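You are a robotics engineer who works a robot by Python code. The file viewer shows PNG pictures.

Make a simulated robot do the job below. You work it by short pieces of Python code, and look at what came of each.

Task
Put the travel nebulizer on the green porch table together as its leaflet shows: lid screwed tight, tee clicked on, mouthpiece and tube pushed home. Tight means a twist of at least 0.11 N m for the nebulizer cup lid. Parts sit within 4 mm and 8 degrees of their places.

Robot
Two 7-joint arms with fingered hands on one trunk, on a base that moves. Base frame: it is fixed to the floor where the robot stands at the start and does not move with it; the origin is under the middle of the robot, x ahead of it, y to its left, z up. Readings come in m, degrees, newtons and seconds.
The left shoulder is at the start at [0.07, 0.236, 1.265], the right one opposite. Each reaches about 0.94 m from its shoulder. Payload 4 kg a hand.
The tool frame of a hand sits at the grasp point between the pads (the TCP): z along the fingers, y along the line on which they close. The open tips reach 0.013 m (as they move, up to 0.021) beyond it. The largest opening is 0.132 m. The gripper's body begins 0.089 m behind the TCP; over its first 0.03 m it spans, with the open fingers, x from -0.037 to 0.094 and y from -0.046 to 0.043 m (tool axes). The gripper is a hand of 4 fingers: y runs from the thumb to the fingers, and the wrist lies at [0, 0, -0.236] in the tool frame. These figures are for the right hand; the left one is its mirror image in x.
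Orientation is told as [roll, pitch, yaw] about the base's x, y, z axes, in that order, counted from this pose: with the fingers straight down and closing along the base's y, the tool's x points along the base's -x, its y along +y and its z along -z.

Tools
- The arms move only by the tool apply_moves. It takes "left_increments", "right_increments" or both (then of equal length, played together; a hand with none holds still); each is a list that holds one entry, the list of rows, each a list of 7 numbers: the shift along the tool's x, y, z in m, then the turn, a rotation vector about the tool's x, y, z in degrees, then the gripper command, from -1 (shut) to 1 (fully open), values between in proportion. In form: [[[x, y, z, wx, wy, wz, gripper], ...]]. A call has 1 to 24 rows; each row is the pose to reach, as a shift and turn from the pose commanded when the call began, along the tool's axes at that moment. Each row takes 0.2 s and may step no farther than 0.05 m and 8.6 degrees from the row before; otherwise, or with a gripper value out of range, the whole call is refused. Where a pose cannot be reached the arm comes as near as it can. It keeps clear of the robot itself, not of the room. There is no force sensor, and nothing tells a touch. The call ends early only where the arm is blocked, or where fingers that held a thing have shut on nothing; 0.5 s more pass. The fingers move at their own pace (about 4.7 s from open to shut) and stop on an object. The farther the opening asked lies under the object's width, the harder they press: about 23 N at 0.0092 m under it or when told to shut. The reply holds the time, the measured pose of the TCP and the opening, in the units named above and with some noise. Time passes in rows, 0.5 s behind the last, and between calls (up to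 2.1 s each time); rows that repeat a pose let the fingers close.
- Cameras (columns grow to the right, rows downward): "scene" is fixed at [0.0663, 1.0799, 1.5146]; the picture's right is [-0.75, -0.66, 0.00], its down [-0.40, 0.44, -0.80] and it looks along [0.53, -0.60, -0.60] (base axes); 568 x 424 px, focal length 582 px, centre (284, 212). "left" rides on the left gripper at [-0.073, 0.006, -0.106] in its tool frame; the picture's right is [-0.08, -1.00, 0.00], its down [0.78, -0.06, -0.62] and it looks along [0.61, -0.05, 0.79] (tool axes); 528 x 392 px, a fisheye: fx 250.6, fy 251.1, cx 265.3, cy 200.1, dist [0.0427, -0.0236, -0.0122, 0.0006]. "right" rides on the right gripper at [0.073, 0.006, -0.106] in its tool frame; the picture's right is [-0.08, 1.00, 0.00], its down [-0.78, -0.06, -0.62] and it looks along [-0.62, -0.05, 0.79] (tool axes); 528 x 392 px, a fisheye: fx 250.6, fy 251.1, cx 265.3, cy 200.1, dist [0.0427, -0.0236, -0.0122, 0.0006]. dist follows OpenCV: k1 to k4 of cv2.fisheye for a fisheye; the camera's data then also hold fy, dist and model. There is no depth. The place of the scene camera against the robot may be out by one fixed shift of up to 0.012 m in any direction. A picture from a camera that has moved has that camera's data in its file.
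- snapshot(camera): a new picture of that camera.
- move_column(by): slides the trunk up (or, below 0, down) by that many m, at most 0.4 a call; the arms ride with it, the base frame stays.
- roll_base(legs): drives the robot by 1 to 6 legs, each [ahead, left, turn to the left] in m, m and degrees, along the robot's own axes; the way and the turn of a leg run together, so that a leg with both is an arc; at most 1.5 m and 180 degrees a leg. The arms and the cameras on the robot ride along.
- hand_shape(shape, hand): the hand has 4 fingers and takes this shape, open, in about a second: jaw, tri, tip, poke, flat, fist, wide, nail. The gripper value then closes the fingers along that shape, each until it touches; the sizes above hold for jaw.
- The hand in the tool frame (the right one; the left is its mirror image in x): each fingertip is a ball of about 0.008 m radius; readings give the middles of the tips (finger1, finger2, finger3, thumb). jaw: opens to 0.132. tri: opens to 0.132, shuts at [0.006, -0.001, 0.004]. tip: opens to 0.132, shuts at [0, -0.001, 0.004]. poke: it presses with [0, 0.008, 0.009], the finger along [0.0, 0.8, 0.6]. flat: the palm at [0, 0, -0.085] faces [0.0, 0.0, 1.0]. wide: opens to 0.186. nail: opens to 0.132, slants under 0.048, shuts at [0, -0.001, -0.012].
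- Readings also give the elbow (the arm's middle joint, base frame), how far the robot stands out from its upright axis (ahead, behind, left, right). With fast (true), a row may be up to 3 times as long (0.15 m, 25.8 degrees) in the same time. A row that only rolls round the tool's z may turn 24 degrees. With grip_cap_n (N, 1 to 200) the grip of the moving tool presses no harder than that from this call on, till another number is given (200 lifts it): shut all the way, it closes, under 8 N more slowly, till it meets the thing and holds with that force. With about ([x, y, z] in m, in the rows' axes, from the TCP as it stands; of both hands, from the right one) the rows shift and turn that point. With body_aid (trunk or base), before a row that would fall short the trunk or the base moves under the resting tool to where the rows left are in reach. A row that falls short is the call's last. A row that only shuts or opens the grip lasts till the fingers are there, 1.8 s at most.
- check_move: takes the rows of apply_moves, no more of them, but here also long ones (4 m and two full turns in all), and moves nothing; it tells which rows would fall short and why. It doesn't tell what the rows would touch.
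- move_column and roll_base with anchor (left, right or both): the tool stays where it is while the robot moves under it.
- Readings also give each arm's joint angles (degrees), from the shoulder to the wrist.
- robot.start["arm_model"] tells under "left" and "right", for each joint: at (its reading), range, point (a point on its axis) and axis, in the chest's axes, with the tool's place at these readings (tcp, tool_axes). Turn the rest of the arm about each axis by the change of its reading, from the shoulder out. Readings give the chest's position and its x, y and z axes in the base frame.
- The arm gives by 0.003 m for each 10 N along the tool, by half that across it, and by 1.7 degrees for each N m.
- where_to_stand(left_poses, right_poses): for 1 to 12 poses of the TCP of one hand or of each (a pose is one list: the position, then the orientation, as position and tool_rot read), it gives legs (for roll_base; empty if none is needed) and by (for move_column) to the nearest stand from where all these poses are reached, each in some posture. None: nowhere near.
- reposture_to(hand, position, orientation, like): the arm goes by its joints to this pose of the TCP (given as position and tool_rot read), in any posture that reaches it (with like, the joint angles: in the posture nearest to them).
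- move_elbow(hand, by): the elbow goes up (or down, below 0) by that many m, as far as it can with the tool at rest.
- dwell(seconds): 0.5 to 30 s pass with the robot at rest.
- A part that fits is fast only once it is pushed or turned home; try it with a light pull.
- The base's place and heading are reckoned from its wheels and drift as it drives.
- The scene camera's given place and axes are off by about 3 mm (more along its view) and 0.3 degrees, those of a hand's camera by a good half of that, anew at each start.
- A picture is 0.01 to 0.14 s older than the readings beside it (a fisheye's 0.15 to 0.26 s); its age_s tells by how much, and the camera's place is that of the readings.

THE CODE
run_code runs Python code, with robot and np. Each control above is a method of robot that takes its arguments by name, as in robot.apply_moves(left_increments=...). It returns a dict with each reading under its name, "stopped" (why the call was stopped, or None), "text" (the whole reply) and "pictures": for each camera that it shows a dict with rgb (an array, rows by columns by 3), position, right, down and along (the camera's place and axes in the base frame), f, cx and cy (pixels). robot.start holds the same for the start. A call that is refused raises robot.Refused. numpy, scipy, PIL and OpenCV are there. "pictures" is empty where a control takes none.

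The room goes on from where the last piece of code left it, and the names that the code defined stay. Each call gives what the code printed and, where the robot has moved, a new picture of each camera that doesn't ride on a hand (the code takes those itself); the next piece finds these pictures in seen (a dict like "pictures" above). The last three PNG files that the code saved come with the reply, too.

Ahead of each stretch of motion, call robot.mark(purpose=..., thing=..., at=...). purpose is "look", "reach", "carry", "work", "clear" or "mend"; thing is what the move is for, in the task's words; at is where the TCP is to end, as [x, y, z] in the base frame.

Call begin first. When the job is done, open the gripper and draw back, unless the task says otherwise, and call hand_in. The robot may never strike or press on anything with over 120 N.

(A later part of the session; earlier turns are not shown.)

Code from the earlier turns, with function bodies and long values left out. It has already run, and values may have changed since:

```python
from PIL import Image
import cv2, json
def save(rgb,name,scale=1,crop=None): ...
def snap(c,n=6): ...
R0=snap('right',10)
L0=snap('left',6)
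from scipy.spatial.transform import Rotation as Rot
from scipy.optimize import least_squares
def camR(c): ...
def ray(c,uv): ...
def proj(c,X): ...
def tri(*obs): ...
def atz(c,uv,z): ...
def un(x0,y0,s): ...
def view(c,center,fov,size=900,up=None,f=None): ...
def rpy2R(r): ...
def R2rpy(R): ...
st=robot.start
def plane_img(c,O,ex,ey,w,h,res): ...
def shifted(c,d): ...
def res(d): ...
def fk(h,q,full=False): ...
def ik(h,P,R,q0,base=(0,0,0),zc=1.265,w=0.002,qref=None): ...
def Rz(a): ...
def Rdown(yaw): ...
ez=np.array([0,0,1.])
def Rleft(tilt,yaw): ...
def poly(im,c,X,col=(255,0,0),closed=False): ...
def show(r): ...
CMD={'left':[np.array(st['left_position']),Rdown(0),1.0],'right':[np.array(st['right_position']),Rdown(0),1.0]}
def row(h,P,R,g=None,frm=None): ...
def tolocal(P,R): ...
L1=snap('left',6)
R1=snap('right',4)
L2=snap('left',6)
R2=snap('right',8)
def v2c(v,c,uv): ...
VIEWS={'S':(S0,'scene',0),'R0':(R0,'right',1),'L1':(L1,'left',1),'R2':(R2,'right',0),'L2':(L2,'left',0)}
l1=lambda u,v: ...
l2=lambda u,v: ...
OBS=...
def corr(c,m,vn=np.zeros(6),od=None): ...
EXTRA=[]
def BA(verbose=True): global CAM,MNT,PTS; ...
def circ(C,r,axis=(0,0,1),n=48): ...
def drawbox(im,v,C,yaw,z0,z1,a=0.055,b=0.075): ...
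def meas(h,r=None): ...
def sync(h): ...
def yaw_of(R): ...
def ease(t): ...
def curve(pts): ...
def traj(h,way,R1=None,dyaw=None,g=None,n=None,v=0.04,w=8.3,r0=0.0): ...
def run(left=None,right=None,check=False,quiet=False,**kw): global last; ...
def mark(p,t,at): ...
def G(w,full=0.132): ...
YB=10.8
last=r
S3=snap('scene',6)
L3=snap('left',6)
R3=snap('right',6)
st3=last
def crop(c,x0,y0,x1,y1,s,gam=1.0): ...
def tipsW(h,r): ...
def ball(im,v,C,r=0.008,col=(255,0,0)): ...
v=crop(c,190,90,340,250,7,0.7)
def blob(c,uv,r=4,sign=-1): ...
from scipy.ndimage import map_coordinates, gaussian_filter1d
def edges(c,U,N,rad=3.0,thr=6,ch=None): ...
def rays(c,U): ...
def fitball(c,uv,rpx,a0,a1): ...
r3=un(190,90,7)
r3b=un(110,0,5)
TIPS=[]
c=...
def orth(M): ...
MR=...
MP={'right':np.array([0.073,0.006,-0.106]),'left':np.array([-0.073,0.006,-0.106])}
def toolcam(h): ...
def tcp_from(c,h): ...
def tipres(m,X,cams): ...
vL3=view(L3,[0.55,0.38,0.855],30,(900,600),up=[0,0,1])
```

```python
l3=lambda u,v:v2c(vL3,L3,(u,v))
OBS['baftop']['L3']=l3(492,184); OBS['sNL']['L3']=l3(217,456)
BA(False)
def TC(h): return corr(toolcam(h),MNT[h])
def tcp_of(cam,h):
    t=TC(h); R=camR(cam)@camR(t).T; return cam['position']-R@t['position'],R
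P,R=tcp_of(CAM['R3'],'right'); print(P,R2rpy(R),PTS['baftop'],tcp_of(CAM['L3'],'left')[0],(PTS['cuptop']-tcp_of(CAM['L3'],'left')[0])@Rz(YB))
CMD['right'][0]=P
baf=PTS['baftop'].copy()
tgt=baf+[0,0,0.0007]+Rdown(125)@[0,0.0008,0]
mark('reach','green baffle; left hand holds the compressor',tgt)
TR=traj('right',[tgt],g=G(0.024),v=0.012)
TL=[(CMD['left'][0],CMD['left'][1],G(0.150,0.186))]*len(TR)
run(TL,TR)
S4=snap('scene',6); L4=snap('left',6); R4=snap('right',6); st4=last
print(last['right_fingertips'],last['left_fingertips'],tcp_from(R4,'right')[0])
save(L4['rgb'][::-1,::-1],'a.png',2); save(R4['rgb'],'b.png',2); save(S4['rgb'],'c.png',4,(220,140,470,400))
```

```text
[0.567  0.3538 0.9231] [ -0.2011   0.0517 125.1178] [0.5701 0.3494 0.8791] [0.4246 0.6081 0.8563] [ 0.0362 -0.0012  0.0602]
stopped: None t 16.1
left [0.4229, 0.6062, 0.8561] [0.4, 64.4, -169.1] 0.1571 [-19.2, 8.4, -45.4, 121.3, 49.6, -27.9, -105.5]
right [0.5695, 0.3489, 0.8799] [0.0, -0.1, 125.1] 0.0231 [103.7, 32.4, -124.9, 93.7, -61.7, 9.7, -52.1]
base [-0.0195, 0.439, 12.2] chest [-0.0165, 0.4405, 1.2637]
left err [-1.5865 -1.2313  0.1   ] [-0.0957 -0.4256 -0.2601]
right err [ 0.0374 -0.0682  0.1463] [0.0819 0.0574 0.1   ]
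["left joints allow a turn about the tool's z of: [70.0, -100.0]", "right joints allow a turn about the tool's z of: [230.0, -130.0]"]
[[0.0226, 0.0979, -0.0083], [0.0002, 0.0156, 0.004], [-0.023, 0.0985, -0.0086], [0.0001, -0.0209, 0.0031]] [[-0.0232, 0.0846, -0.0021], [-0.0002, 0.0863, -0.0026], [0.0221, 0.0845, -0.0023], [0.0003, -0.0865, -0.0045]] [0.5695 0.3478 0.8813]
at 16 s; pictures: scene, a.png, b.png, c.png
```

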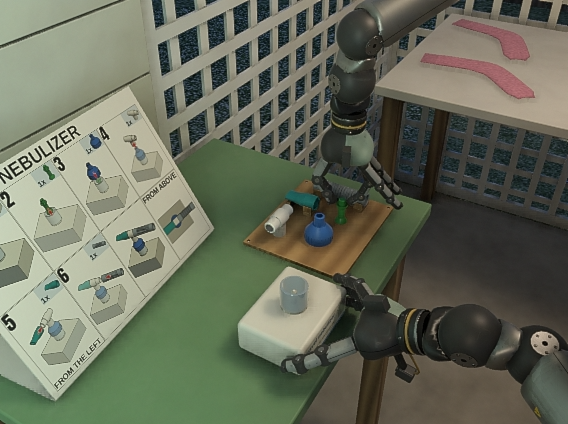

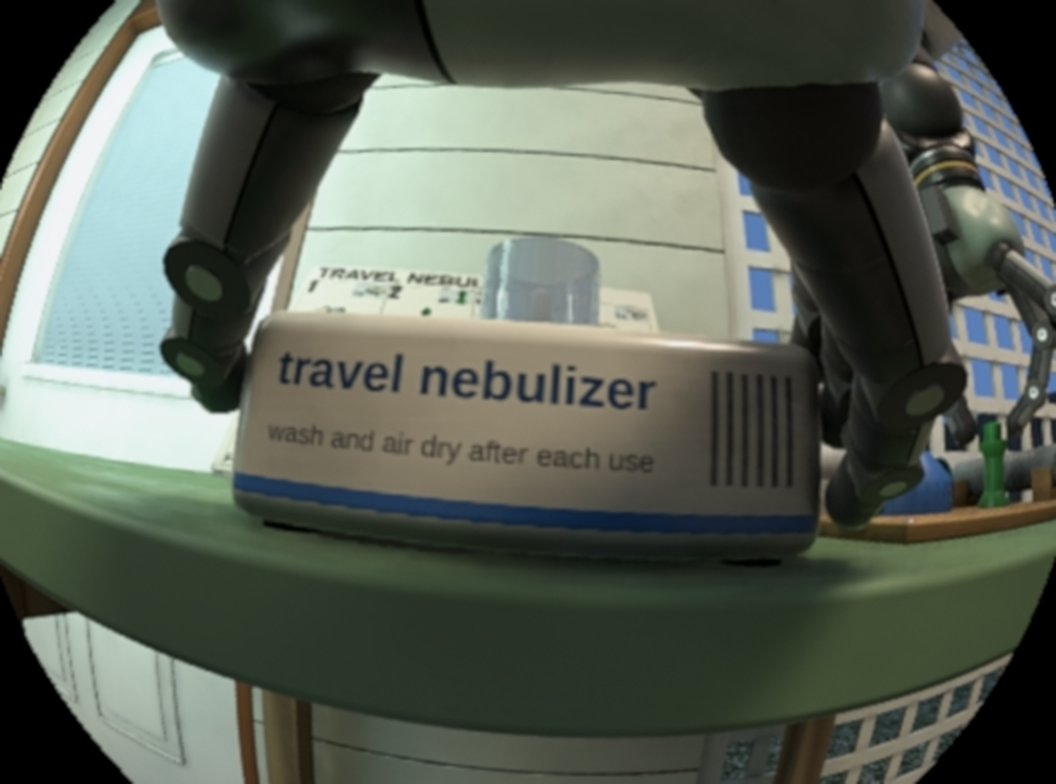

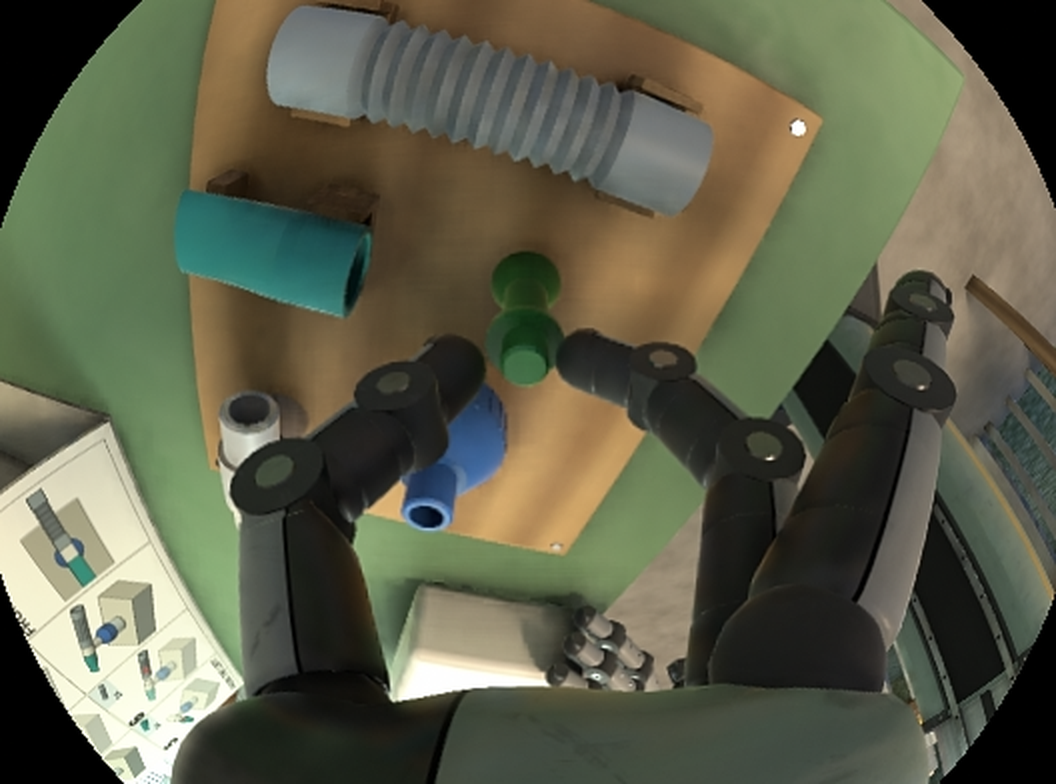

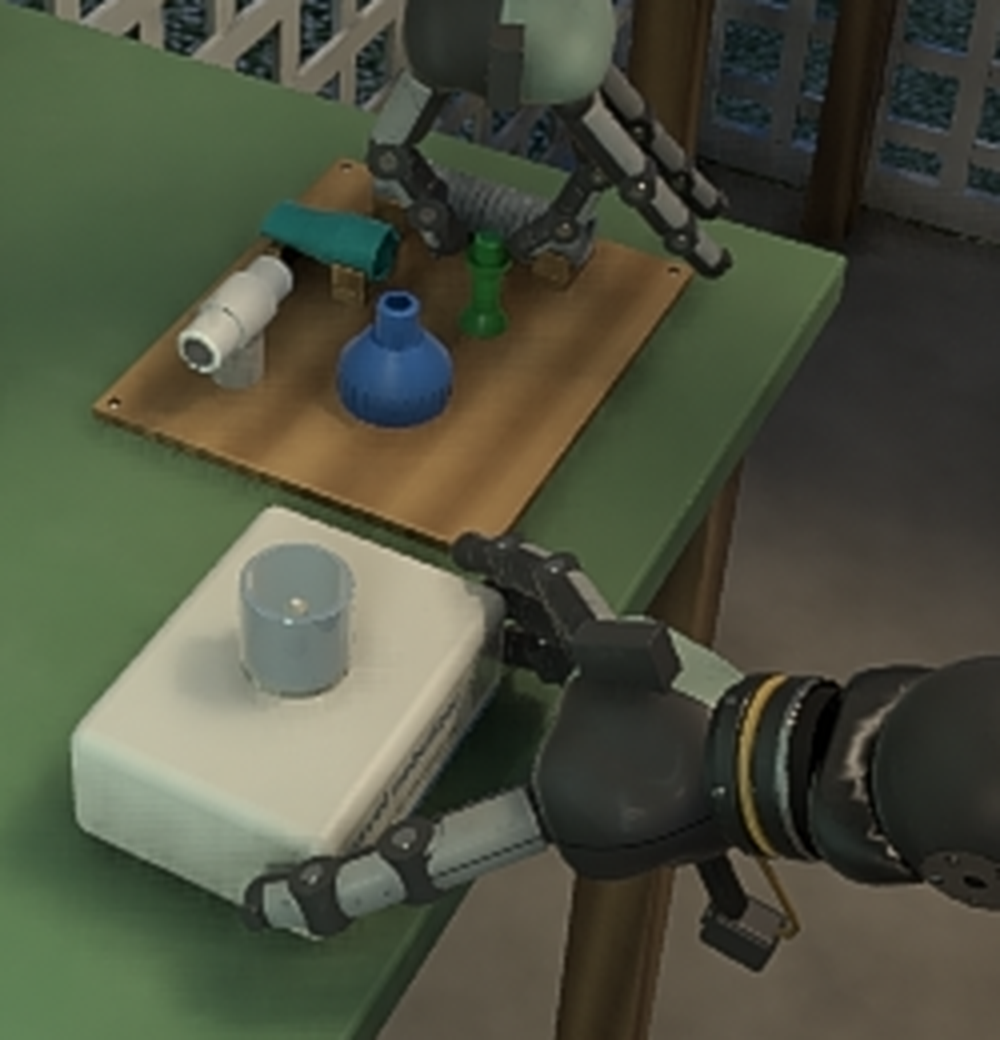

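```python
def fuse(c,h,reads):
    Ps=[tcp_from(c,h)[0]]+[np.array(p) for p,_ in reads]; Rs=[tcp_from(c,h)[1]]+[rpy2R(r_) for _,r_ in reads]
    P=np.mean(Ps,0); R=orth(np.mean(Rs,0)); Q=R@MR[h]; c2=dict(c); c2.update(position=P+R@MP[h],right=Q[:,0],down=Q[:,1],along=Q[:,2]); return c2
rd=lambda h,s:(s[h+'_position'],s[h+'_tool_rot'])
VIEWS['R0']=(fuse(R0,'right',[rd('right',st),([0.4778,0.083,1.1761],[-0.1,0.1,0])]),'right',1)
VIEWS['L1']=(fuse(L1,'left',[([0.4081,0.0656,0.8909],[0,64.9,178.5])]),'left',1)
VIEWS['R2']=(fuse(R2,'right',[([0.427,0.6261,1.1761],[-0.3,0,12.7]),([0.4279,0.625,1.1777],[-0.2,0,12.6])]),'right',0)
VIEWS['L2']=(fuse(L2,'left',[([0.3633,0.5937,0.892],[0,64.8,-168.8]),([0.3629,0.5932,0.8921],[-0.1,64.8,-168.8])]),'left',0)
VIEWS['R3']=(fuse(R3,'right',[rd('right',st3)]),'right',0); VIEWS['L3']=(fuse(L3,'left',[rd('left',st3)]),'left',0)
VIEWS['R4']=(fuse(R4,'right',[rd('right',st4)]),'right',0)
def fitcirc(c,C,r,axis=(0,0,1),rad=2.5,thr=3,arc=None,fix=None,it=3,ch=None):
    """circle of known plane orientation; centre moves across the view only. returns centre, radius, rms"""
    C=np.array(C,float); axis=np.asarray(axis,float)
    for k in range(it):
        X=circ(C,r,axis,60)[:-1]; U=proj(c,X); T=np.roll(U,-1,0)-np.roll(U,1,0); N=np.stack([T[:,1],-T[:,0]],1); N/=np.linalg.norm(N,axis=1)[:,None]
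        N*=np.sign(((U-U.mean(0))*N).sum(1))[:,None]
        E,ok=edges(c,U,N,rad if k==0 else 1.5,thr,ch)
        if arc: a=np.degrees(np.arctan2(N[:,1],N[:,0])); ok&=((a-arc[0])%360)<(arc[1]-arc[0])
        D=rays(c,E[ok]); Q=c['position']+D*(((C-c['position'])@axis)/(D@axis))[:,None]
        u=np.cross(axis,[.3,.5,.8]); u/=np.linalg.norm(u); w=np.cross(axis,u)
        o=least_squares(lambda x:1000*np.linalg.norm(Q-C-x[0]*u-x[1]*w,axis=1)-1000*(fix or x[2]),[0,0,r],loss='soft_l1',f_scale=0.15,x_scale=1e-3)
        C=C+o.x[0]*u+o.x[1]*w; r=fix or o.x[2]
    return C,r,np.std(o.fun),ok.sum()
c=corr(VIEWS['R4'][0],MNT['right'])
OBS['sNR']['R4']=blob(R4,(398.5,64),7,1); OBS['sNL']['R4']=blob(R4,(278,273.5),3,1)
o=fitcirc(c,atz(c,(262.7,182.5),0.879),0.006); print(o); OBS['baftop']['R4']=tuple(proj(c,o[0]))
o=fitcirc(c,atz(c,(213.7,257),0.880),0.0058); print(o); OBS['lidtop']['R4']=tuple(proj(c,o[0]))
c=CAM['R3']
o=fitcirc(c,atz(c,OBS['baftop']['R3'],0.879),0.006); print(o); OBS['baftop']['R3']=tuple(proj(c,o[0]))
o=fitcirc(c,atz(c,OBS['lidtop']['R3'],0.880),0.0058); print(o); OBS['lidtop']['R3']=tuple(proj(c,o[0]))
OBS['teeR']={'R3':r3b(178,831),'R4':(125.3,204.5)}
for i,uv,rp,a0,a1 in[(1,(293,179.5),14.7,110,260),(3,(226.5,184),16,-85,20)]:
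    x,sd,n,E=fitball(R4,uv,rp,a0,a1); print(x,sd); TIPS.append(('right',np.array(st4['right_fingertips'][i]),x[:2],i,E,sd))
BA()
P,R=tcp_of(CAM['R4'],'right'); print(P,R2rpy(R),'knob top in tool',R.T@(PTS['baftop']-P))
v=crop(CAM['R4'],190,110,340,280,6,0.7)
for t in P+np.array(st4['right_fingertips'])@R.T: ball(v['rgb'],v,t)
b=PTS['baftop']
for dz,r_ in[(0,.006),(.0125,.011),(.052,.011)]: poly(v['rgb'],v,circ(b-[0,0,dz],r_))
save(v['rgb'],'a.png')
v=view(corr(L4,MNT['left']),b,20,(800,600),up=[0,0,1]); save(255*(v['rgb']/255)**.7,'b.png')
```

```text
(array([0.57  , 0.3494, 0.879 ]), np.float64(0.0056499379000495824), np.float64(0.29166239461931553), np.int64(60))
(array([0.5687, 0.4201, 0.88  ]), np.float64(0.006039673691432553), np.float64(0.1296721306429627), np.int64(60))
(array([0.5703, 0.3497, 0.879 ]), np.float64(0.006104773261018606), np.float64(0.33666005589716586), np.int64(58))
(array([0.5685, 0.4195, 0.88  ]), np.float64(0.005995578286723805), np.float64(0.3359081071258981), np.int64(57))
[292.6968 179.7608   0.0588] 0.2343454020475588
[225.6574 185.067    0.0687] 0.11255493659174896
scene [-0.0004  0.0086  0.0006 -0.0014  0.0013 -0.0019] sd [0.0028 0.0031 0.0035 0.003  0.0031 0.0031]
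right [ 0.0005 -0.0005 -0.0006 -0.0022 -0.0002  0.0019] sd [0.0004 0.0004 0.0006 0.0019 0.0017 0.0018]
left [-0.0008 -0.0004  0.0007  0.0003 -0.0049 -0.0002] sd [0.0006 0.0005 0.0007 0.0023 0.0022 0.0015]
odo [0.0019 0.0033 0.003 ]
sNL [0.4796 0.4716 0.8286] {'S': 0.03, 'R0': 0.1, 'R2': 0.2, 'L2': 0.54, 'R3': 0.29, 'L3': 0.52, 'R4': 0.46}
sNR [0.5252 0.2523 0.8286] {'S': 0.25, 'R0': 0.17, 'R2': 0.14, 'L1': 0.25, 'L2': 0.29, 'R3': 0.32, 'R4': 0.22}
sFR [0.7055 0.2895 0.8286] {'S': 0.1, 'R0': 0.14, 'R2': 0.35, 'L1': 0.19}
sFL [0.6591 0.5094 0.8286] {'S': 0.2, 'R2': 0.37, 'R3': 0.15}
lidtop [0.5685 0.4187 0.8806] {'S': 0.06, 'R0': 0.66, 'R2': 0.22, 'L1': 0.16, 'R3': 0.22, 'R4': 0.19}
baftop [0.5699 0.3495 0.8792] {'S': 0.54, 'R2': 0.22, 'L1': 0.27, 'L2': 0.15, 'R3': 0.35, 'L3': 0.79, 'R4': 0.32}
cuptop [0.4604 0.6134 0.9164] {'S': 0.03, 'R0': 0.09, 'R2': 0.09}
nozzle [0.4604 0.6129 0.9043] {'S': 0.0, 'R2': 0.0}
tubeN [0.5558 0.2871 0.8508] {'S': 0.16, 'R0': 0.1, 'R2': 0.08, 'L1': 0.32, 'L2': 0.21}
mouthN [0.6206 0.3614 0.8513] {'S': 0.16, 'R2': 0.33, 'L2': 0.27}
teeL [0.626  0.4885 0.8634] {'S': 0.08, 'R2': 0.07, 'L2': 0.09}
teeR [0.6402 0.4241 0.8614] {'R3': 0.08, 'R4': 0.07}
[0.5693 0.3489 0.8804] [ -0.0363  -0.0631 125.0831] knob top in tool [-0.0001 -0.0008  0.0012]
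at 16 s; pictures: a.png, b.png
```

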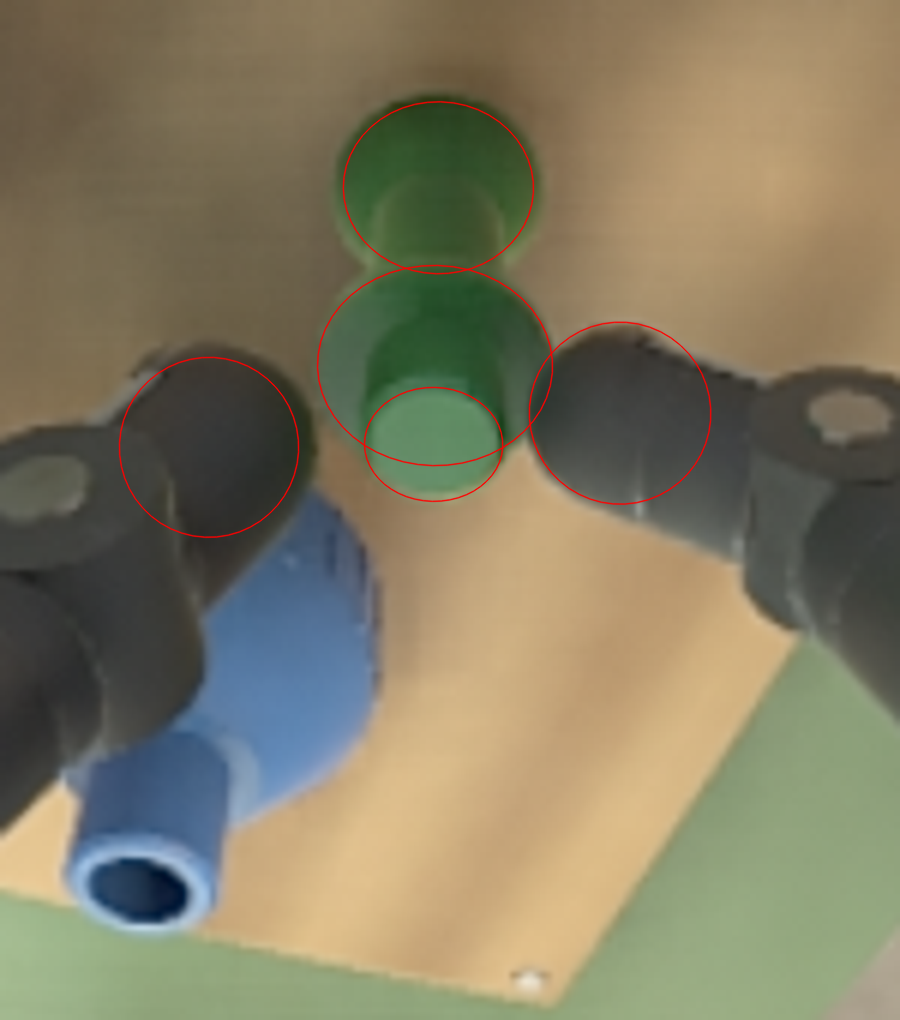

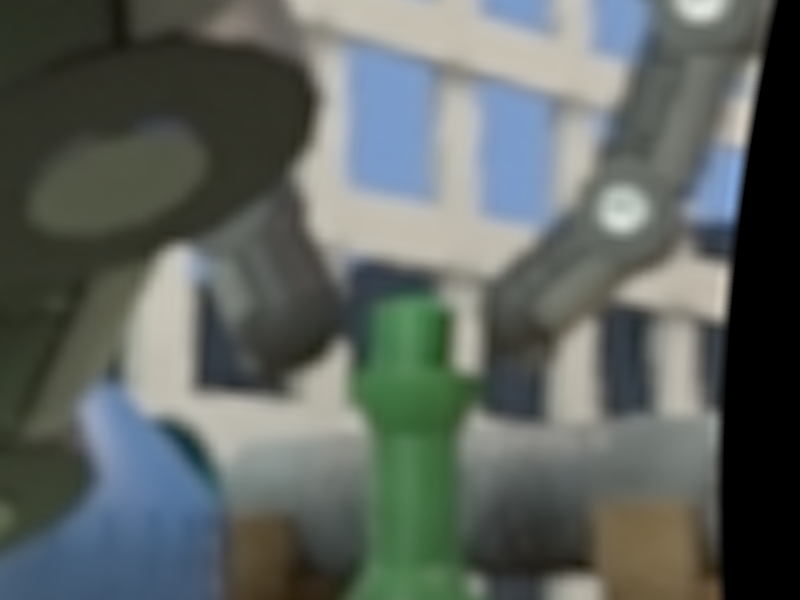

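```python
def hold(h,g=None,n=1): return [(CMD[h][0],CMD[h][1],CMD[h][2] if g is None else g)]*n
def look(n=6):
    global cS,cL,cR
    cS=corr(snap('scene',n),MNT['scene']); 
    for k in('position','right','down','along'): cS[k]=CAM['S'][k]
    L=fuse(snap('left',n),'left',[rd('left',last)]); R=fuse(snap('right',n),'right',[rd('right',last)])
    cL=corr(L,MNT['left']); cR=corr(R,MNT['right'])
    return dict(S=cS,L=cL,R=cR,Lraw=L,Rraw=R,st=last)
mark('reach','green baffle',CMD['right'][0])
run(right=hold('right',-1),grip_cap_n=9)
K5=look(); print(last['right_fingertips'])
v=crop(dict(CAM['R4'],rgb=cR['rgb']),190,110,340,230,6,0.7)
for dz,r_ in[(0,.006),(.0125,.011),(.052,.011)]: poly(v['rgb'],v,circ(b-[0,0,dz],r_))
save(v['rgb'],'a.png')
v=view(cL,b-[0,0,.02],20,(800,600),up=[0,0,1]); save(255*(v['rgb']/255)**.7,'b.png')
```

```text
stopped: None t 17.6
left [0.4232, 0.6058, 0.8559] [0.5, 64.4, -169.1] 0.1606 [-19.2, 8.5, -45.4, 121.3, 49.5, -27.9, -105.3]
right [0.5692, 0.3484, 0.8799] [0.0, -0.1, 125.0] 0.0095 [103.7, 32.4, -124.9, 93.8, -61.7, 9.6, -52.1]
base [-0.0195, 0.439, 12.2] chest [-0.0165, 0.4404, 1.2637]
right err [-0.2626 -0.5682  0.1463] [ 0.0819  0.0574 -0.    ]
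["right joints allow a turn about the tool's z of: [230.0, -130.0]"]
[[0.0233, 0.0917, -0.0037], [0.0001, 0.0123, 0.0052], [-0.0228, 0.0921, -0.0028], [0.0008, -0.0143, 0.0026]]
at 18 s; pictures: scene, a.png, b.png
```

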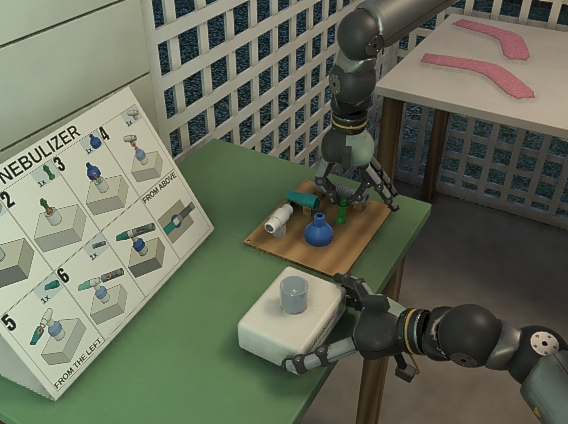

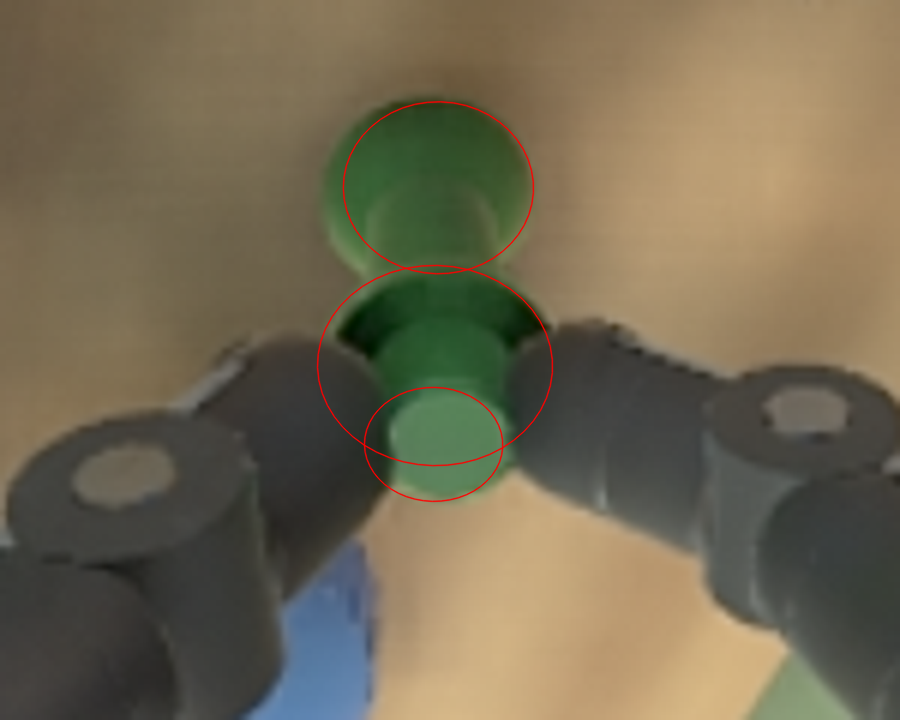

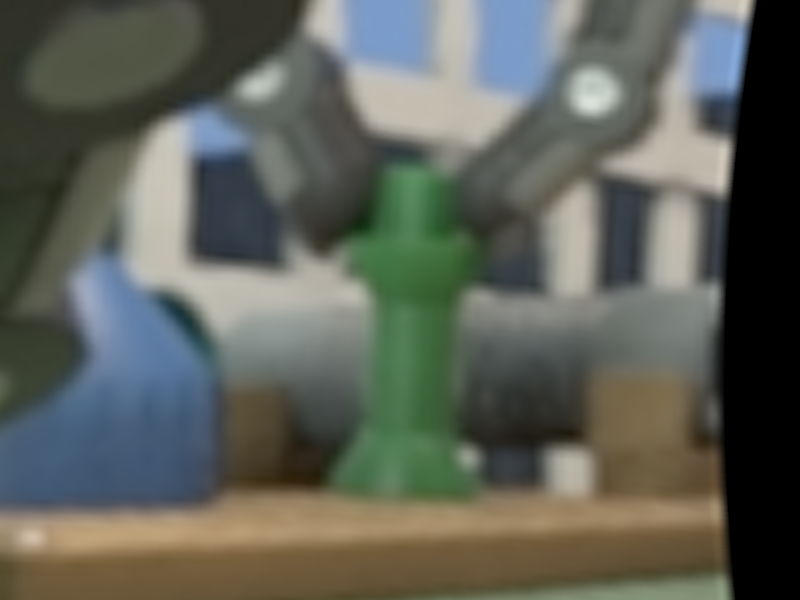

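```python
def shift_px(A,B,box):
    x0,y0,x1,y1=box; a=cv2.cvtColor(np.float32(A['rgb'][y0:y1,x0:x1]),cv2.COLOR_RGB2GRAY); b_=cv2.cvtColor(np.float32(B['rgb']),cv2.COLOR_RGB2GRAY)
    W=np.float32([[1,0,x0],[0,1,y0]]); cc,W=cv2.findTransformECC(a,b_,W,cv2.MOTION_TRANSLATION,(3,100,1e-6),None,1); return np.round(W[:,2]-[x0,y0],2),round(cc,3)
print('box',shift_px(S3,S4,(275,272,312,318)),shift_px(S3,cS,(275,272,312,318)),last['left_fingertips'])
print('box in left',shift_px(L3,L4,(200,150,380,230)),shift_px(L3,cL,(200,150,380,230)))
cup=(PTS['cuptop']+PTS['nozzle'])/2; cup[2]=PTS['cuptop'][2]
tgt=cup+[0,0,0.063]+Rdown(205)@[0,0.0015,0]
p=CMD['right'][0]
TR=traj('right',[p+[0,0,0.125],tgt+[0,0,0.025],tgt],Rdown(205),dyaw=80,r0=0.1)
print(len(TR)); run(right=TR,check=True)
mark('carry','green baffle',tgt)
run(right=TR)
K6=look(); print(last['left_fingertips'])
print('box in left',shift_px(L3,cL,(200,150,380,230)))
save(cL['rgb'][::-1,::-1],'a.png',2); save(cR['rgb'],'b.png',2); save(cS['rgb'],'c.png',5,(200,180,400,390))
```

```text
box (array([0., 0.]), 1.0) (array([-0., -0.]), 0.999) [[-0.0232, 0.0846, -0.0021], [-0.0002, 0.0863, -0.0026], [0.0221, 0.0845, -0.0023], [0.0003, -0.0861, -0.0041]]
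box in left (array([-2.98, -2.2 ]), 0.975) (array([-1.4 , -1.66]), 0.977)
14
every row is in reach
right fingertips at the last pose, as now bent (base frame): [[0.521, 0.538, 0.983], [0.467, 0.6, 0.975], [0.48, 0.518, 0.983], [0.456, 0.623, 0.977]]
stopped: None t 21.6
left [0.4234, 0.6062, 0.8571] [0.3, 64.2, -169.1] 0.1556 [-19.2, 8.1, -45.5, 121.4, 49.9, -28.3, -106.1]
right [0.4635, 0.6105, 0.9814] [-0.3, -0.3, -155.1] 0.0082 [114.9, -3.2, -118.6, 87.4, -60.7, 26.4, -101.2]
base [-0.0195, 0.439, 12.2] chest [-0.0182, 0.4411, 1.2638]
right err [ 2.4591 -1.2438  1.9543] [ 0.1455  0.3986 -0.1008]
["right joints allow a turn about the tool's z of: [280.0, -90.0]"]
[[-0.0231, 0.083, -0.0016], [0.0003, 0.0845, -0.0028], [0.0223, 0.083, -0.0006], [0.0001, -0.0846, -0.0037]]
box in left (array([-1.52, -2.83]), 0.955)
at 22 s; pictures: scene, a.png, b.png, c.png
```

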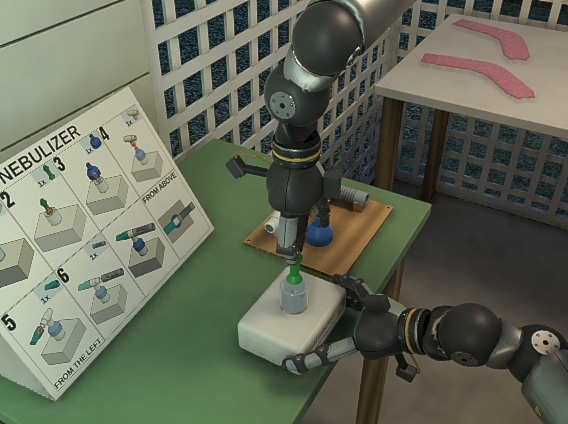

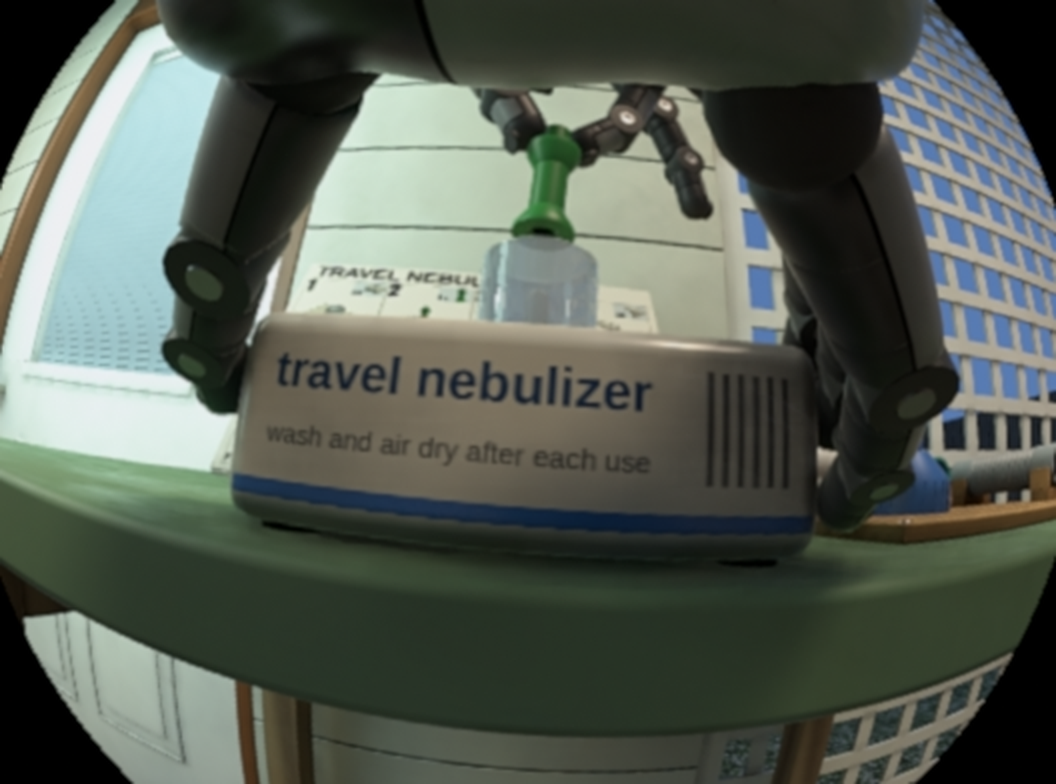

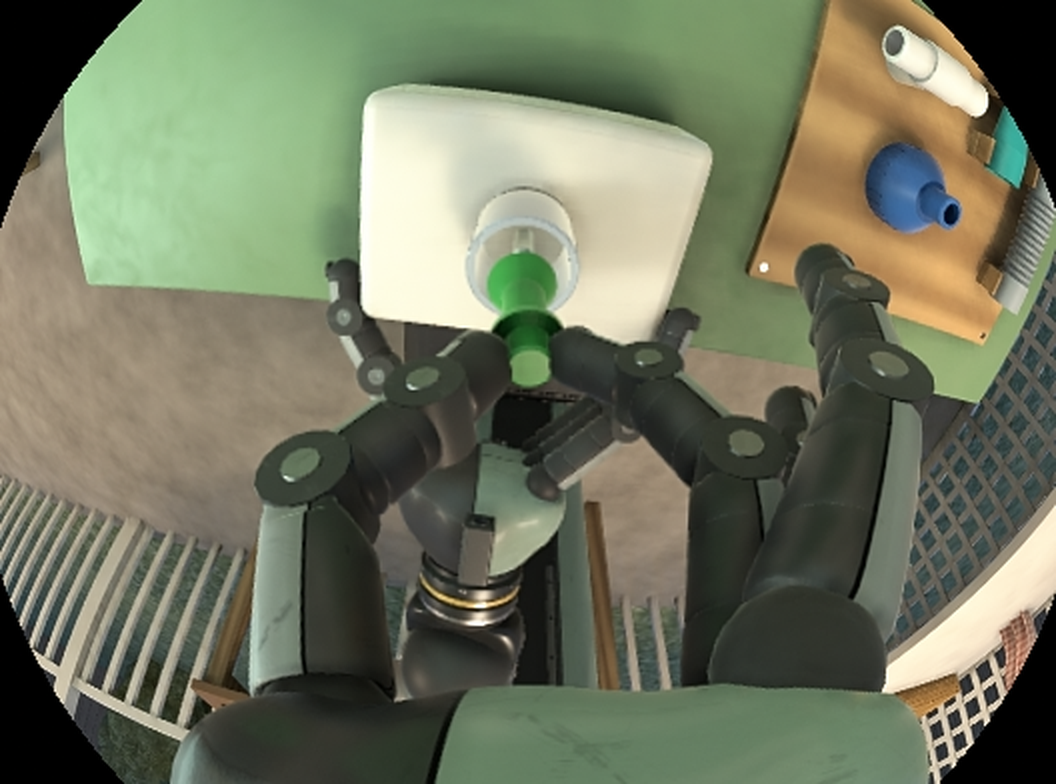

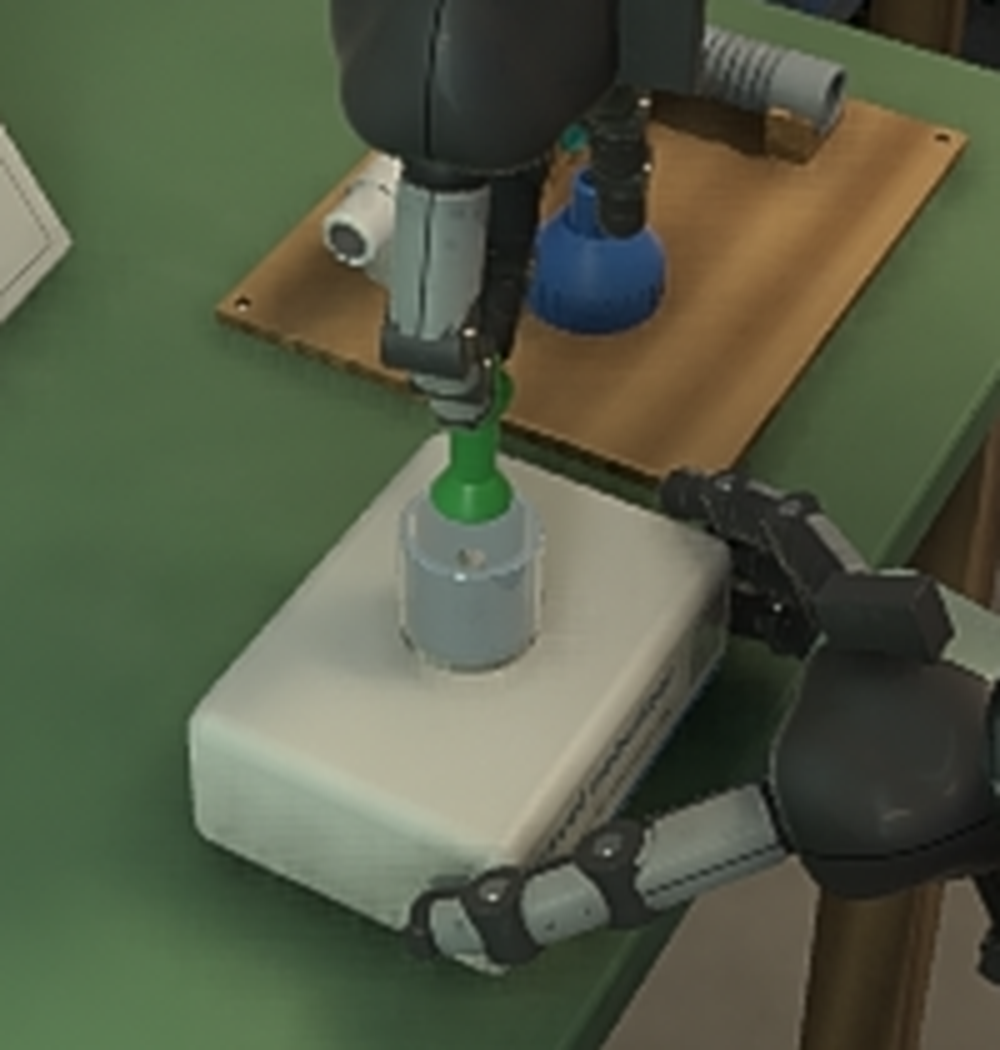

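```python
print('box',shift_px(S3,cS,(236,300,280,350)))
def Z(d): return np.array([0,0,d],float)
vs={}
for k,fov in[('S',8),('L',34),('R',30)]:
    c=K6[k]; v=view(c,cup+Z(0.02),fov,800,up=[0,0,1]); im=np.clip(255*(v['rgb']/255)**(0.8 if k!='R' else 1.3),0,255).astype(np.uint8); vs[k]=v
    for C,r_ in[(cup,0.0205),(cup-Z(0.040),0.0205),(cup-Z(0.012),0.0035)]: poly(im,v,circ(C,r_))
    poly(im,v,[cup-Z(0.04),cup+Z(0.07)],(255,255,0))
    save(im,k+'.png')
```

```text
box (array([-0.21,  0.62]), 0.949)
at 22 s; pictures: S.png, L.png, R.png
```

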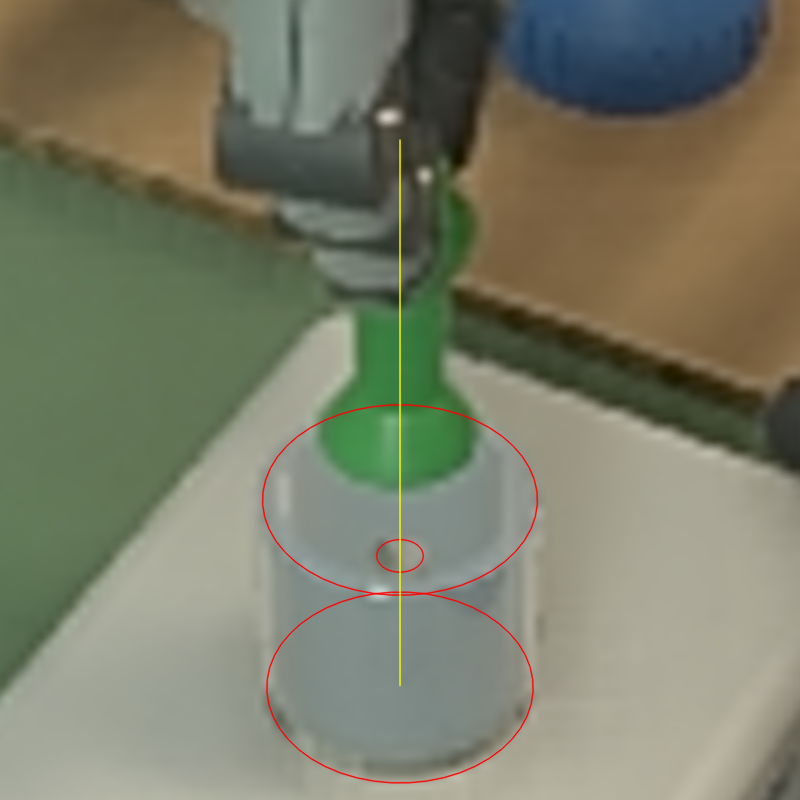

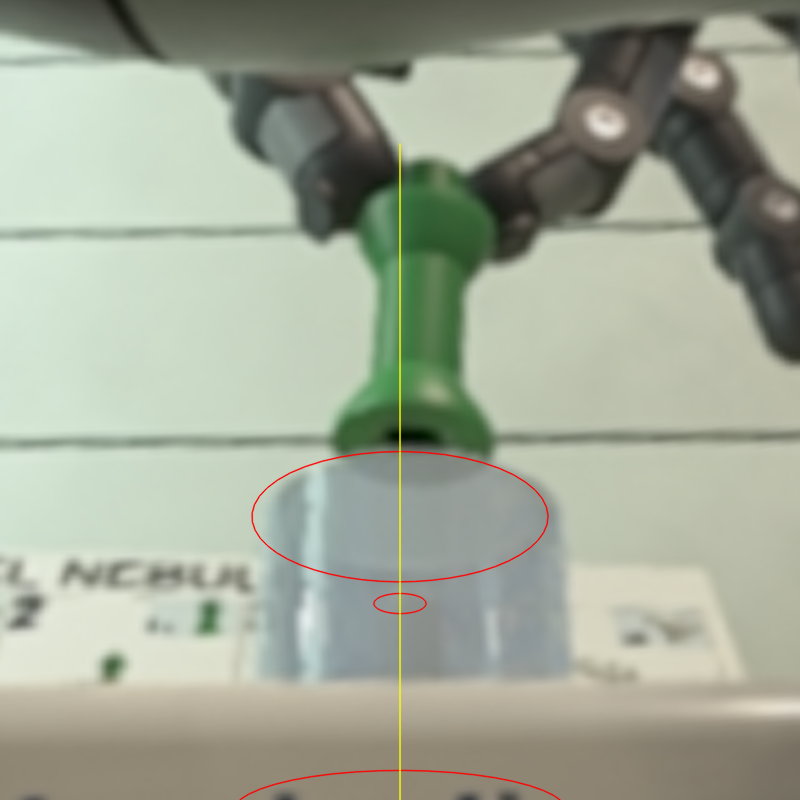

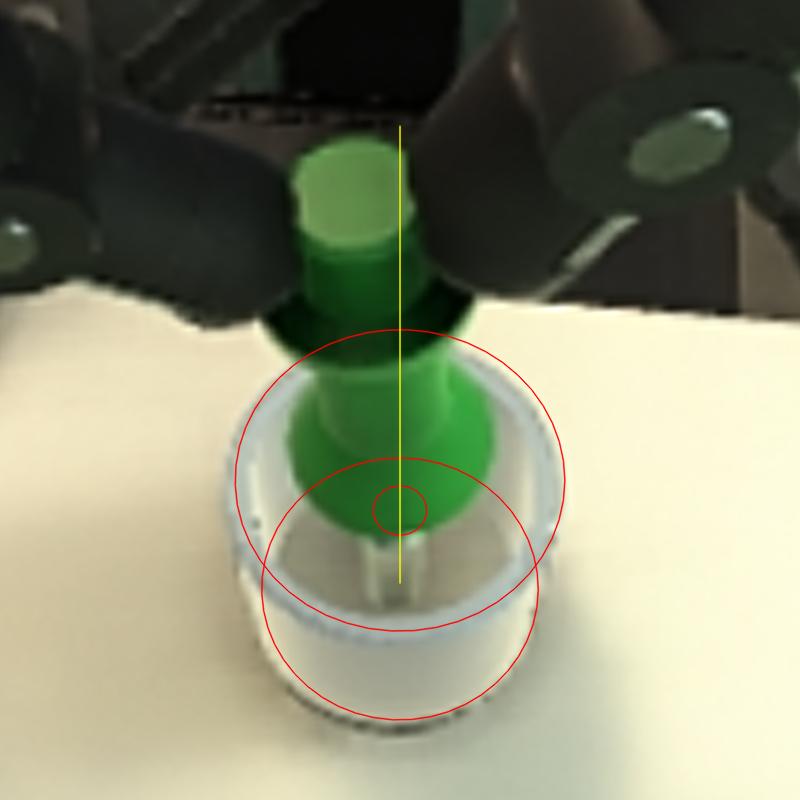

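```python
VIEWS['R6']=(K6['Rraw'],'right',0); VIEWS['L6']=(K6['Lraw'],'left',0)
c=K6['R']
OBS['sNL']['R6']=blob(c,(382,133.5),4,1); OBS['sNR']['R6']=blob(c,(491.5,168),3,-1)
o=fitcirc(c,atz(c,(475.5,106.5),0.8806),0.006); print(o); OBS['lidtop']['R6']=tuple(proj(c,o[0]))
OBS['teeL']['R6']=(447,21.5)
o=fitcirc(c,atz(vs['R'],(394,490),cup[2]),0.021,rad=1.5); print('cup',o); OBS['cuptop']['R6']=tuple(proj(c,o[0]))
o=fitcirc(K6['L'],tri((vs['L'],(414,517)),(vs['S'],(400,499)))[0],0.021,rad=1.5,arc=(0,180)); print('cupL',o,proj(vs['L'],o[0])); OBS['cuptop']['L6']=tuple(v2c(vs['L'],K6['L'],(414,519)))
OBS['foot6']={'S':v2c(vs['S'],K6['S'],(398,434)),'R6':v2c(vs['R'],K6['R'],(392,440)),'L6':v2c(vs['L'],K6['L'],(413,440))}
OBS['collar6']={'R6':v2c(vs['R'],K6['R'],(365,257)),'L6':v2c(vs['L'],K6['L'],(428,222))}
BA()
P,R=tcp_of(CAM['R6'],'right'); print(P,R2rpy(R))
o=fitcirc(CAM['R6'],atz(CAM['R6'],v2c(vs['R'],K6['R'],(353,192)),P[2]-0.0012),0.006); print(o)
top=o[0]; ax=top-PTS['foot6']; print('axis',ax,np.degrees(ax/ax[2]),'foot-cup',PTS['foot6']-PTS['cuptop'], 'in tool',R.T@(top-P),R.T@(PTS['foot6']-P))
```

```text
(array([0.5703, 0.4184, 0.8806]), np.float64(0.005931992974063541), np.float64(0.14454693560301896), np.int64(60))
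cup (array([0.4622, 0.6126, 0.9164]), np.float64(0.021041988722390426), np.float64(0.27212424884421954), np.int64(41))
cupL (array([0.4584, 0.6109, 0.9166]), np.float64(0.018888608805786675), np.float64(0.4156604914404454), np.int64(27)) [412.2978 514.3633]
scene [-0.0006  0.007   0.0009 -0.0028  0.0014 -0.0016] sd [0.0024 0.0027 0.0033 0.0028 0.0028 0.003 ]
right [ 0.0008 -0.0003 -0.0003 -0.0016 -0.002   0.0022] sd [0.0004 0.0004 0.0006 0.0016 0.0015 0.0016]
left [-0.0003 -0.0004  0.0008  0.0008 -0.0055 -0.0011] sd [0.0005 0.0004 0.0006 0.0022 0.0022 0.0014]
odo [0.0021 0.0035 0.0032]
sNL [0.4799 0.4718 0.8286] {'S': 0.14, 'R0': 0.1, 'R2': 0.28, 'L2': 0.55, 'R3': 0.38, 'L3': 0.55, 'R4': 0.38, 'R6': 0.27}
sNR [0.5252 0.2523 0.8287] {'S': 0.25, 'R0': 0.19, 'R2': 0.16, 'L1': 0.28, 'L2': 0.26, 'R3': 0.32, 'R4': 0.17, 'R6': 1.23}
sFR [0.7054 0.2895 0.8286] {'S': 0.17, 'R0': 0.09, 'R2': 0.42, 'L1': 0.2}
sFL [0.6593 0.5093 0.8286] {'S': 0.19, 'R2': 0.4, 'R3': 0.14}
lidtop [0.5687 0.4187 0.8805] {'S': 0.1, 'R0': 0.68, 'R2': 0.2, 'L1': 0.17, 'R3': 0.26, 'R4': 0.14, 'R6': 0.14}
baftop [0.57   0.3495 0.8793] {'S': 0.52, 'R2': 0.18, 'L1': 0.27, 'L2': 0.09, 'R3': 0.33, 'L3': 0.87, 'R4': 0.36}
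cuptop [0.4611 0.6127 0.9164] {'S': 0.15, 'R0': 0.07, 'R2': 0.56, 'R6': 0.21, 'L6': 0.19}
nozzle [0.4606 0.6128 0.9047] {'S': 0.01, 'R2': 0.01}
tubeN [0.5558 0.2871 0.8509] {'S': 0.13, 'R0': 0.13, 'R2': 0.12, 'L1': 0.36, 'L2': 0.22}
mouthN [0.6207 0.3614 0.8513] {'S': 0.15, 'R2': 0.28, 'L2': 0.25}
teeL [0.6261 0.4888 0.8632] {'S': 0.25, 'R2': 0.26, 'L2': 0.05, 'R6': 0.23}
teeR [0.6403 0.424  0.8615] {'R3': 0.07, 'R4': 0.06}
foot6 [0.4613 0.6127 0.9293] {'S': 0.05, 'R6': 0.07, 'L6': 0.07}
collar6 [0.4628 0.6105 0.9702] {'R6': 0.09, 'L6': 0.14}
[0.4624 0.6103 0.9805] [  -0.3463   -0.2925 -155.1181]
(array([0.4622, 0.6097, 0.9793]), np.float64(0.00565591448109924), np.float64(0.27540240970117674), np.int64(55))
axis [ 0.0009 -0.003   0.05  ] [ 1.0731 -3.4206 57.2958] foot-cup [ 0.0002 -0.      0.0129] in tool [-0.0004  0.0005  0.0012] [ 0.0002 -0.0023  0.0513]
at 22 s; pictures: none, as the robot has not moved
```

```python
def align(a,b):
    a=a/np.linalg.norm(a); b=b/np.linalg.norm(b); k=np.cross(a,b); s=np.linalg.norm(k)
    return Rot.from_rotvec(k/max(s,1e-12)*np.arctan2(s,a@b)).as_matrix()
CMD['right'][0]=P; CMD['right'][1]=R
cup=PTS['cuptop'].copy()
ax=np.array([np.radians(1.4),np.radians(-3.2),1]); Q=align(ax,ez); footT=R.T@(PTS['foot6']-P); Rn=Q@R
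def baf_at(z,d=np.zeros(3)): return np.r_[cup[:2],z]+d-Rn@footT
mark('carry','green baffle',baf_at(0.879))
run(right=traj('right',[baf_at(0.908)],Rn,v=0.01))
K7=look()
for k,fov in[('S',8),('L',34),('R',30)]:
    c=K7[k]; v=view(c,cup+Z(0.01),fov,800,up=[0,0,1]); im=np.clip(255*(v['rgb']/255)**(0.8 if k!='R' else 1.3),0,255).astype(np.uint8); vs[k]=v
    for C,r_ in[(cup,0.021),(cup-Z(0.040),0.021)]: poly(im,v,circ(C,r_))
    poly(im,v,circ(np.r_[cup[:2],0.908],0.012),(255,0,255))
    poly(im,v,[cup-Z(0.04),cup+Z(0.07)],(255,255,0))
    save(im,k+'.png')
```

```text
stopped: None t 22.6
left [0.4234, 0.606, 0.8571] [0.4, 64.2, -169.1] 0.1569 [-19.2, 8.0, -45.5, 121.4, 49.9, -28.2, -106.1]
right [0.4609, 0.6147, 0.9602] [3.6, 0.0, -155.1] 0.0082 [113.5, -7.6, -120.6, 84.7, -61.9, 25.4, -100.5]
base [-0.0195, 0.439, 12.2] chest [-0.0181, 0.4413, 1.2638]
right err [-0.0433  1.5162  0.8989] [-0.2611 -0.5269  0.0397]
["right joints allow a turn about the tool's z of: [280.0, -90.0]"]
at 23 s; pictures: scene, S.png, L.png, R.png
```

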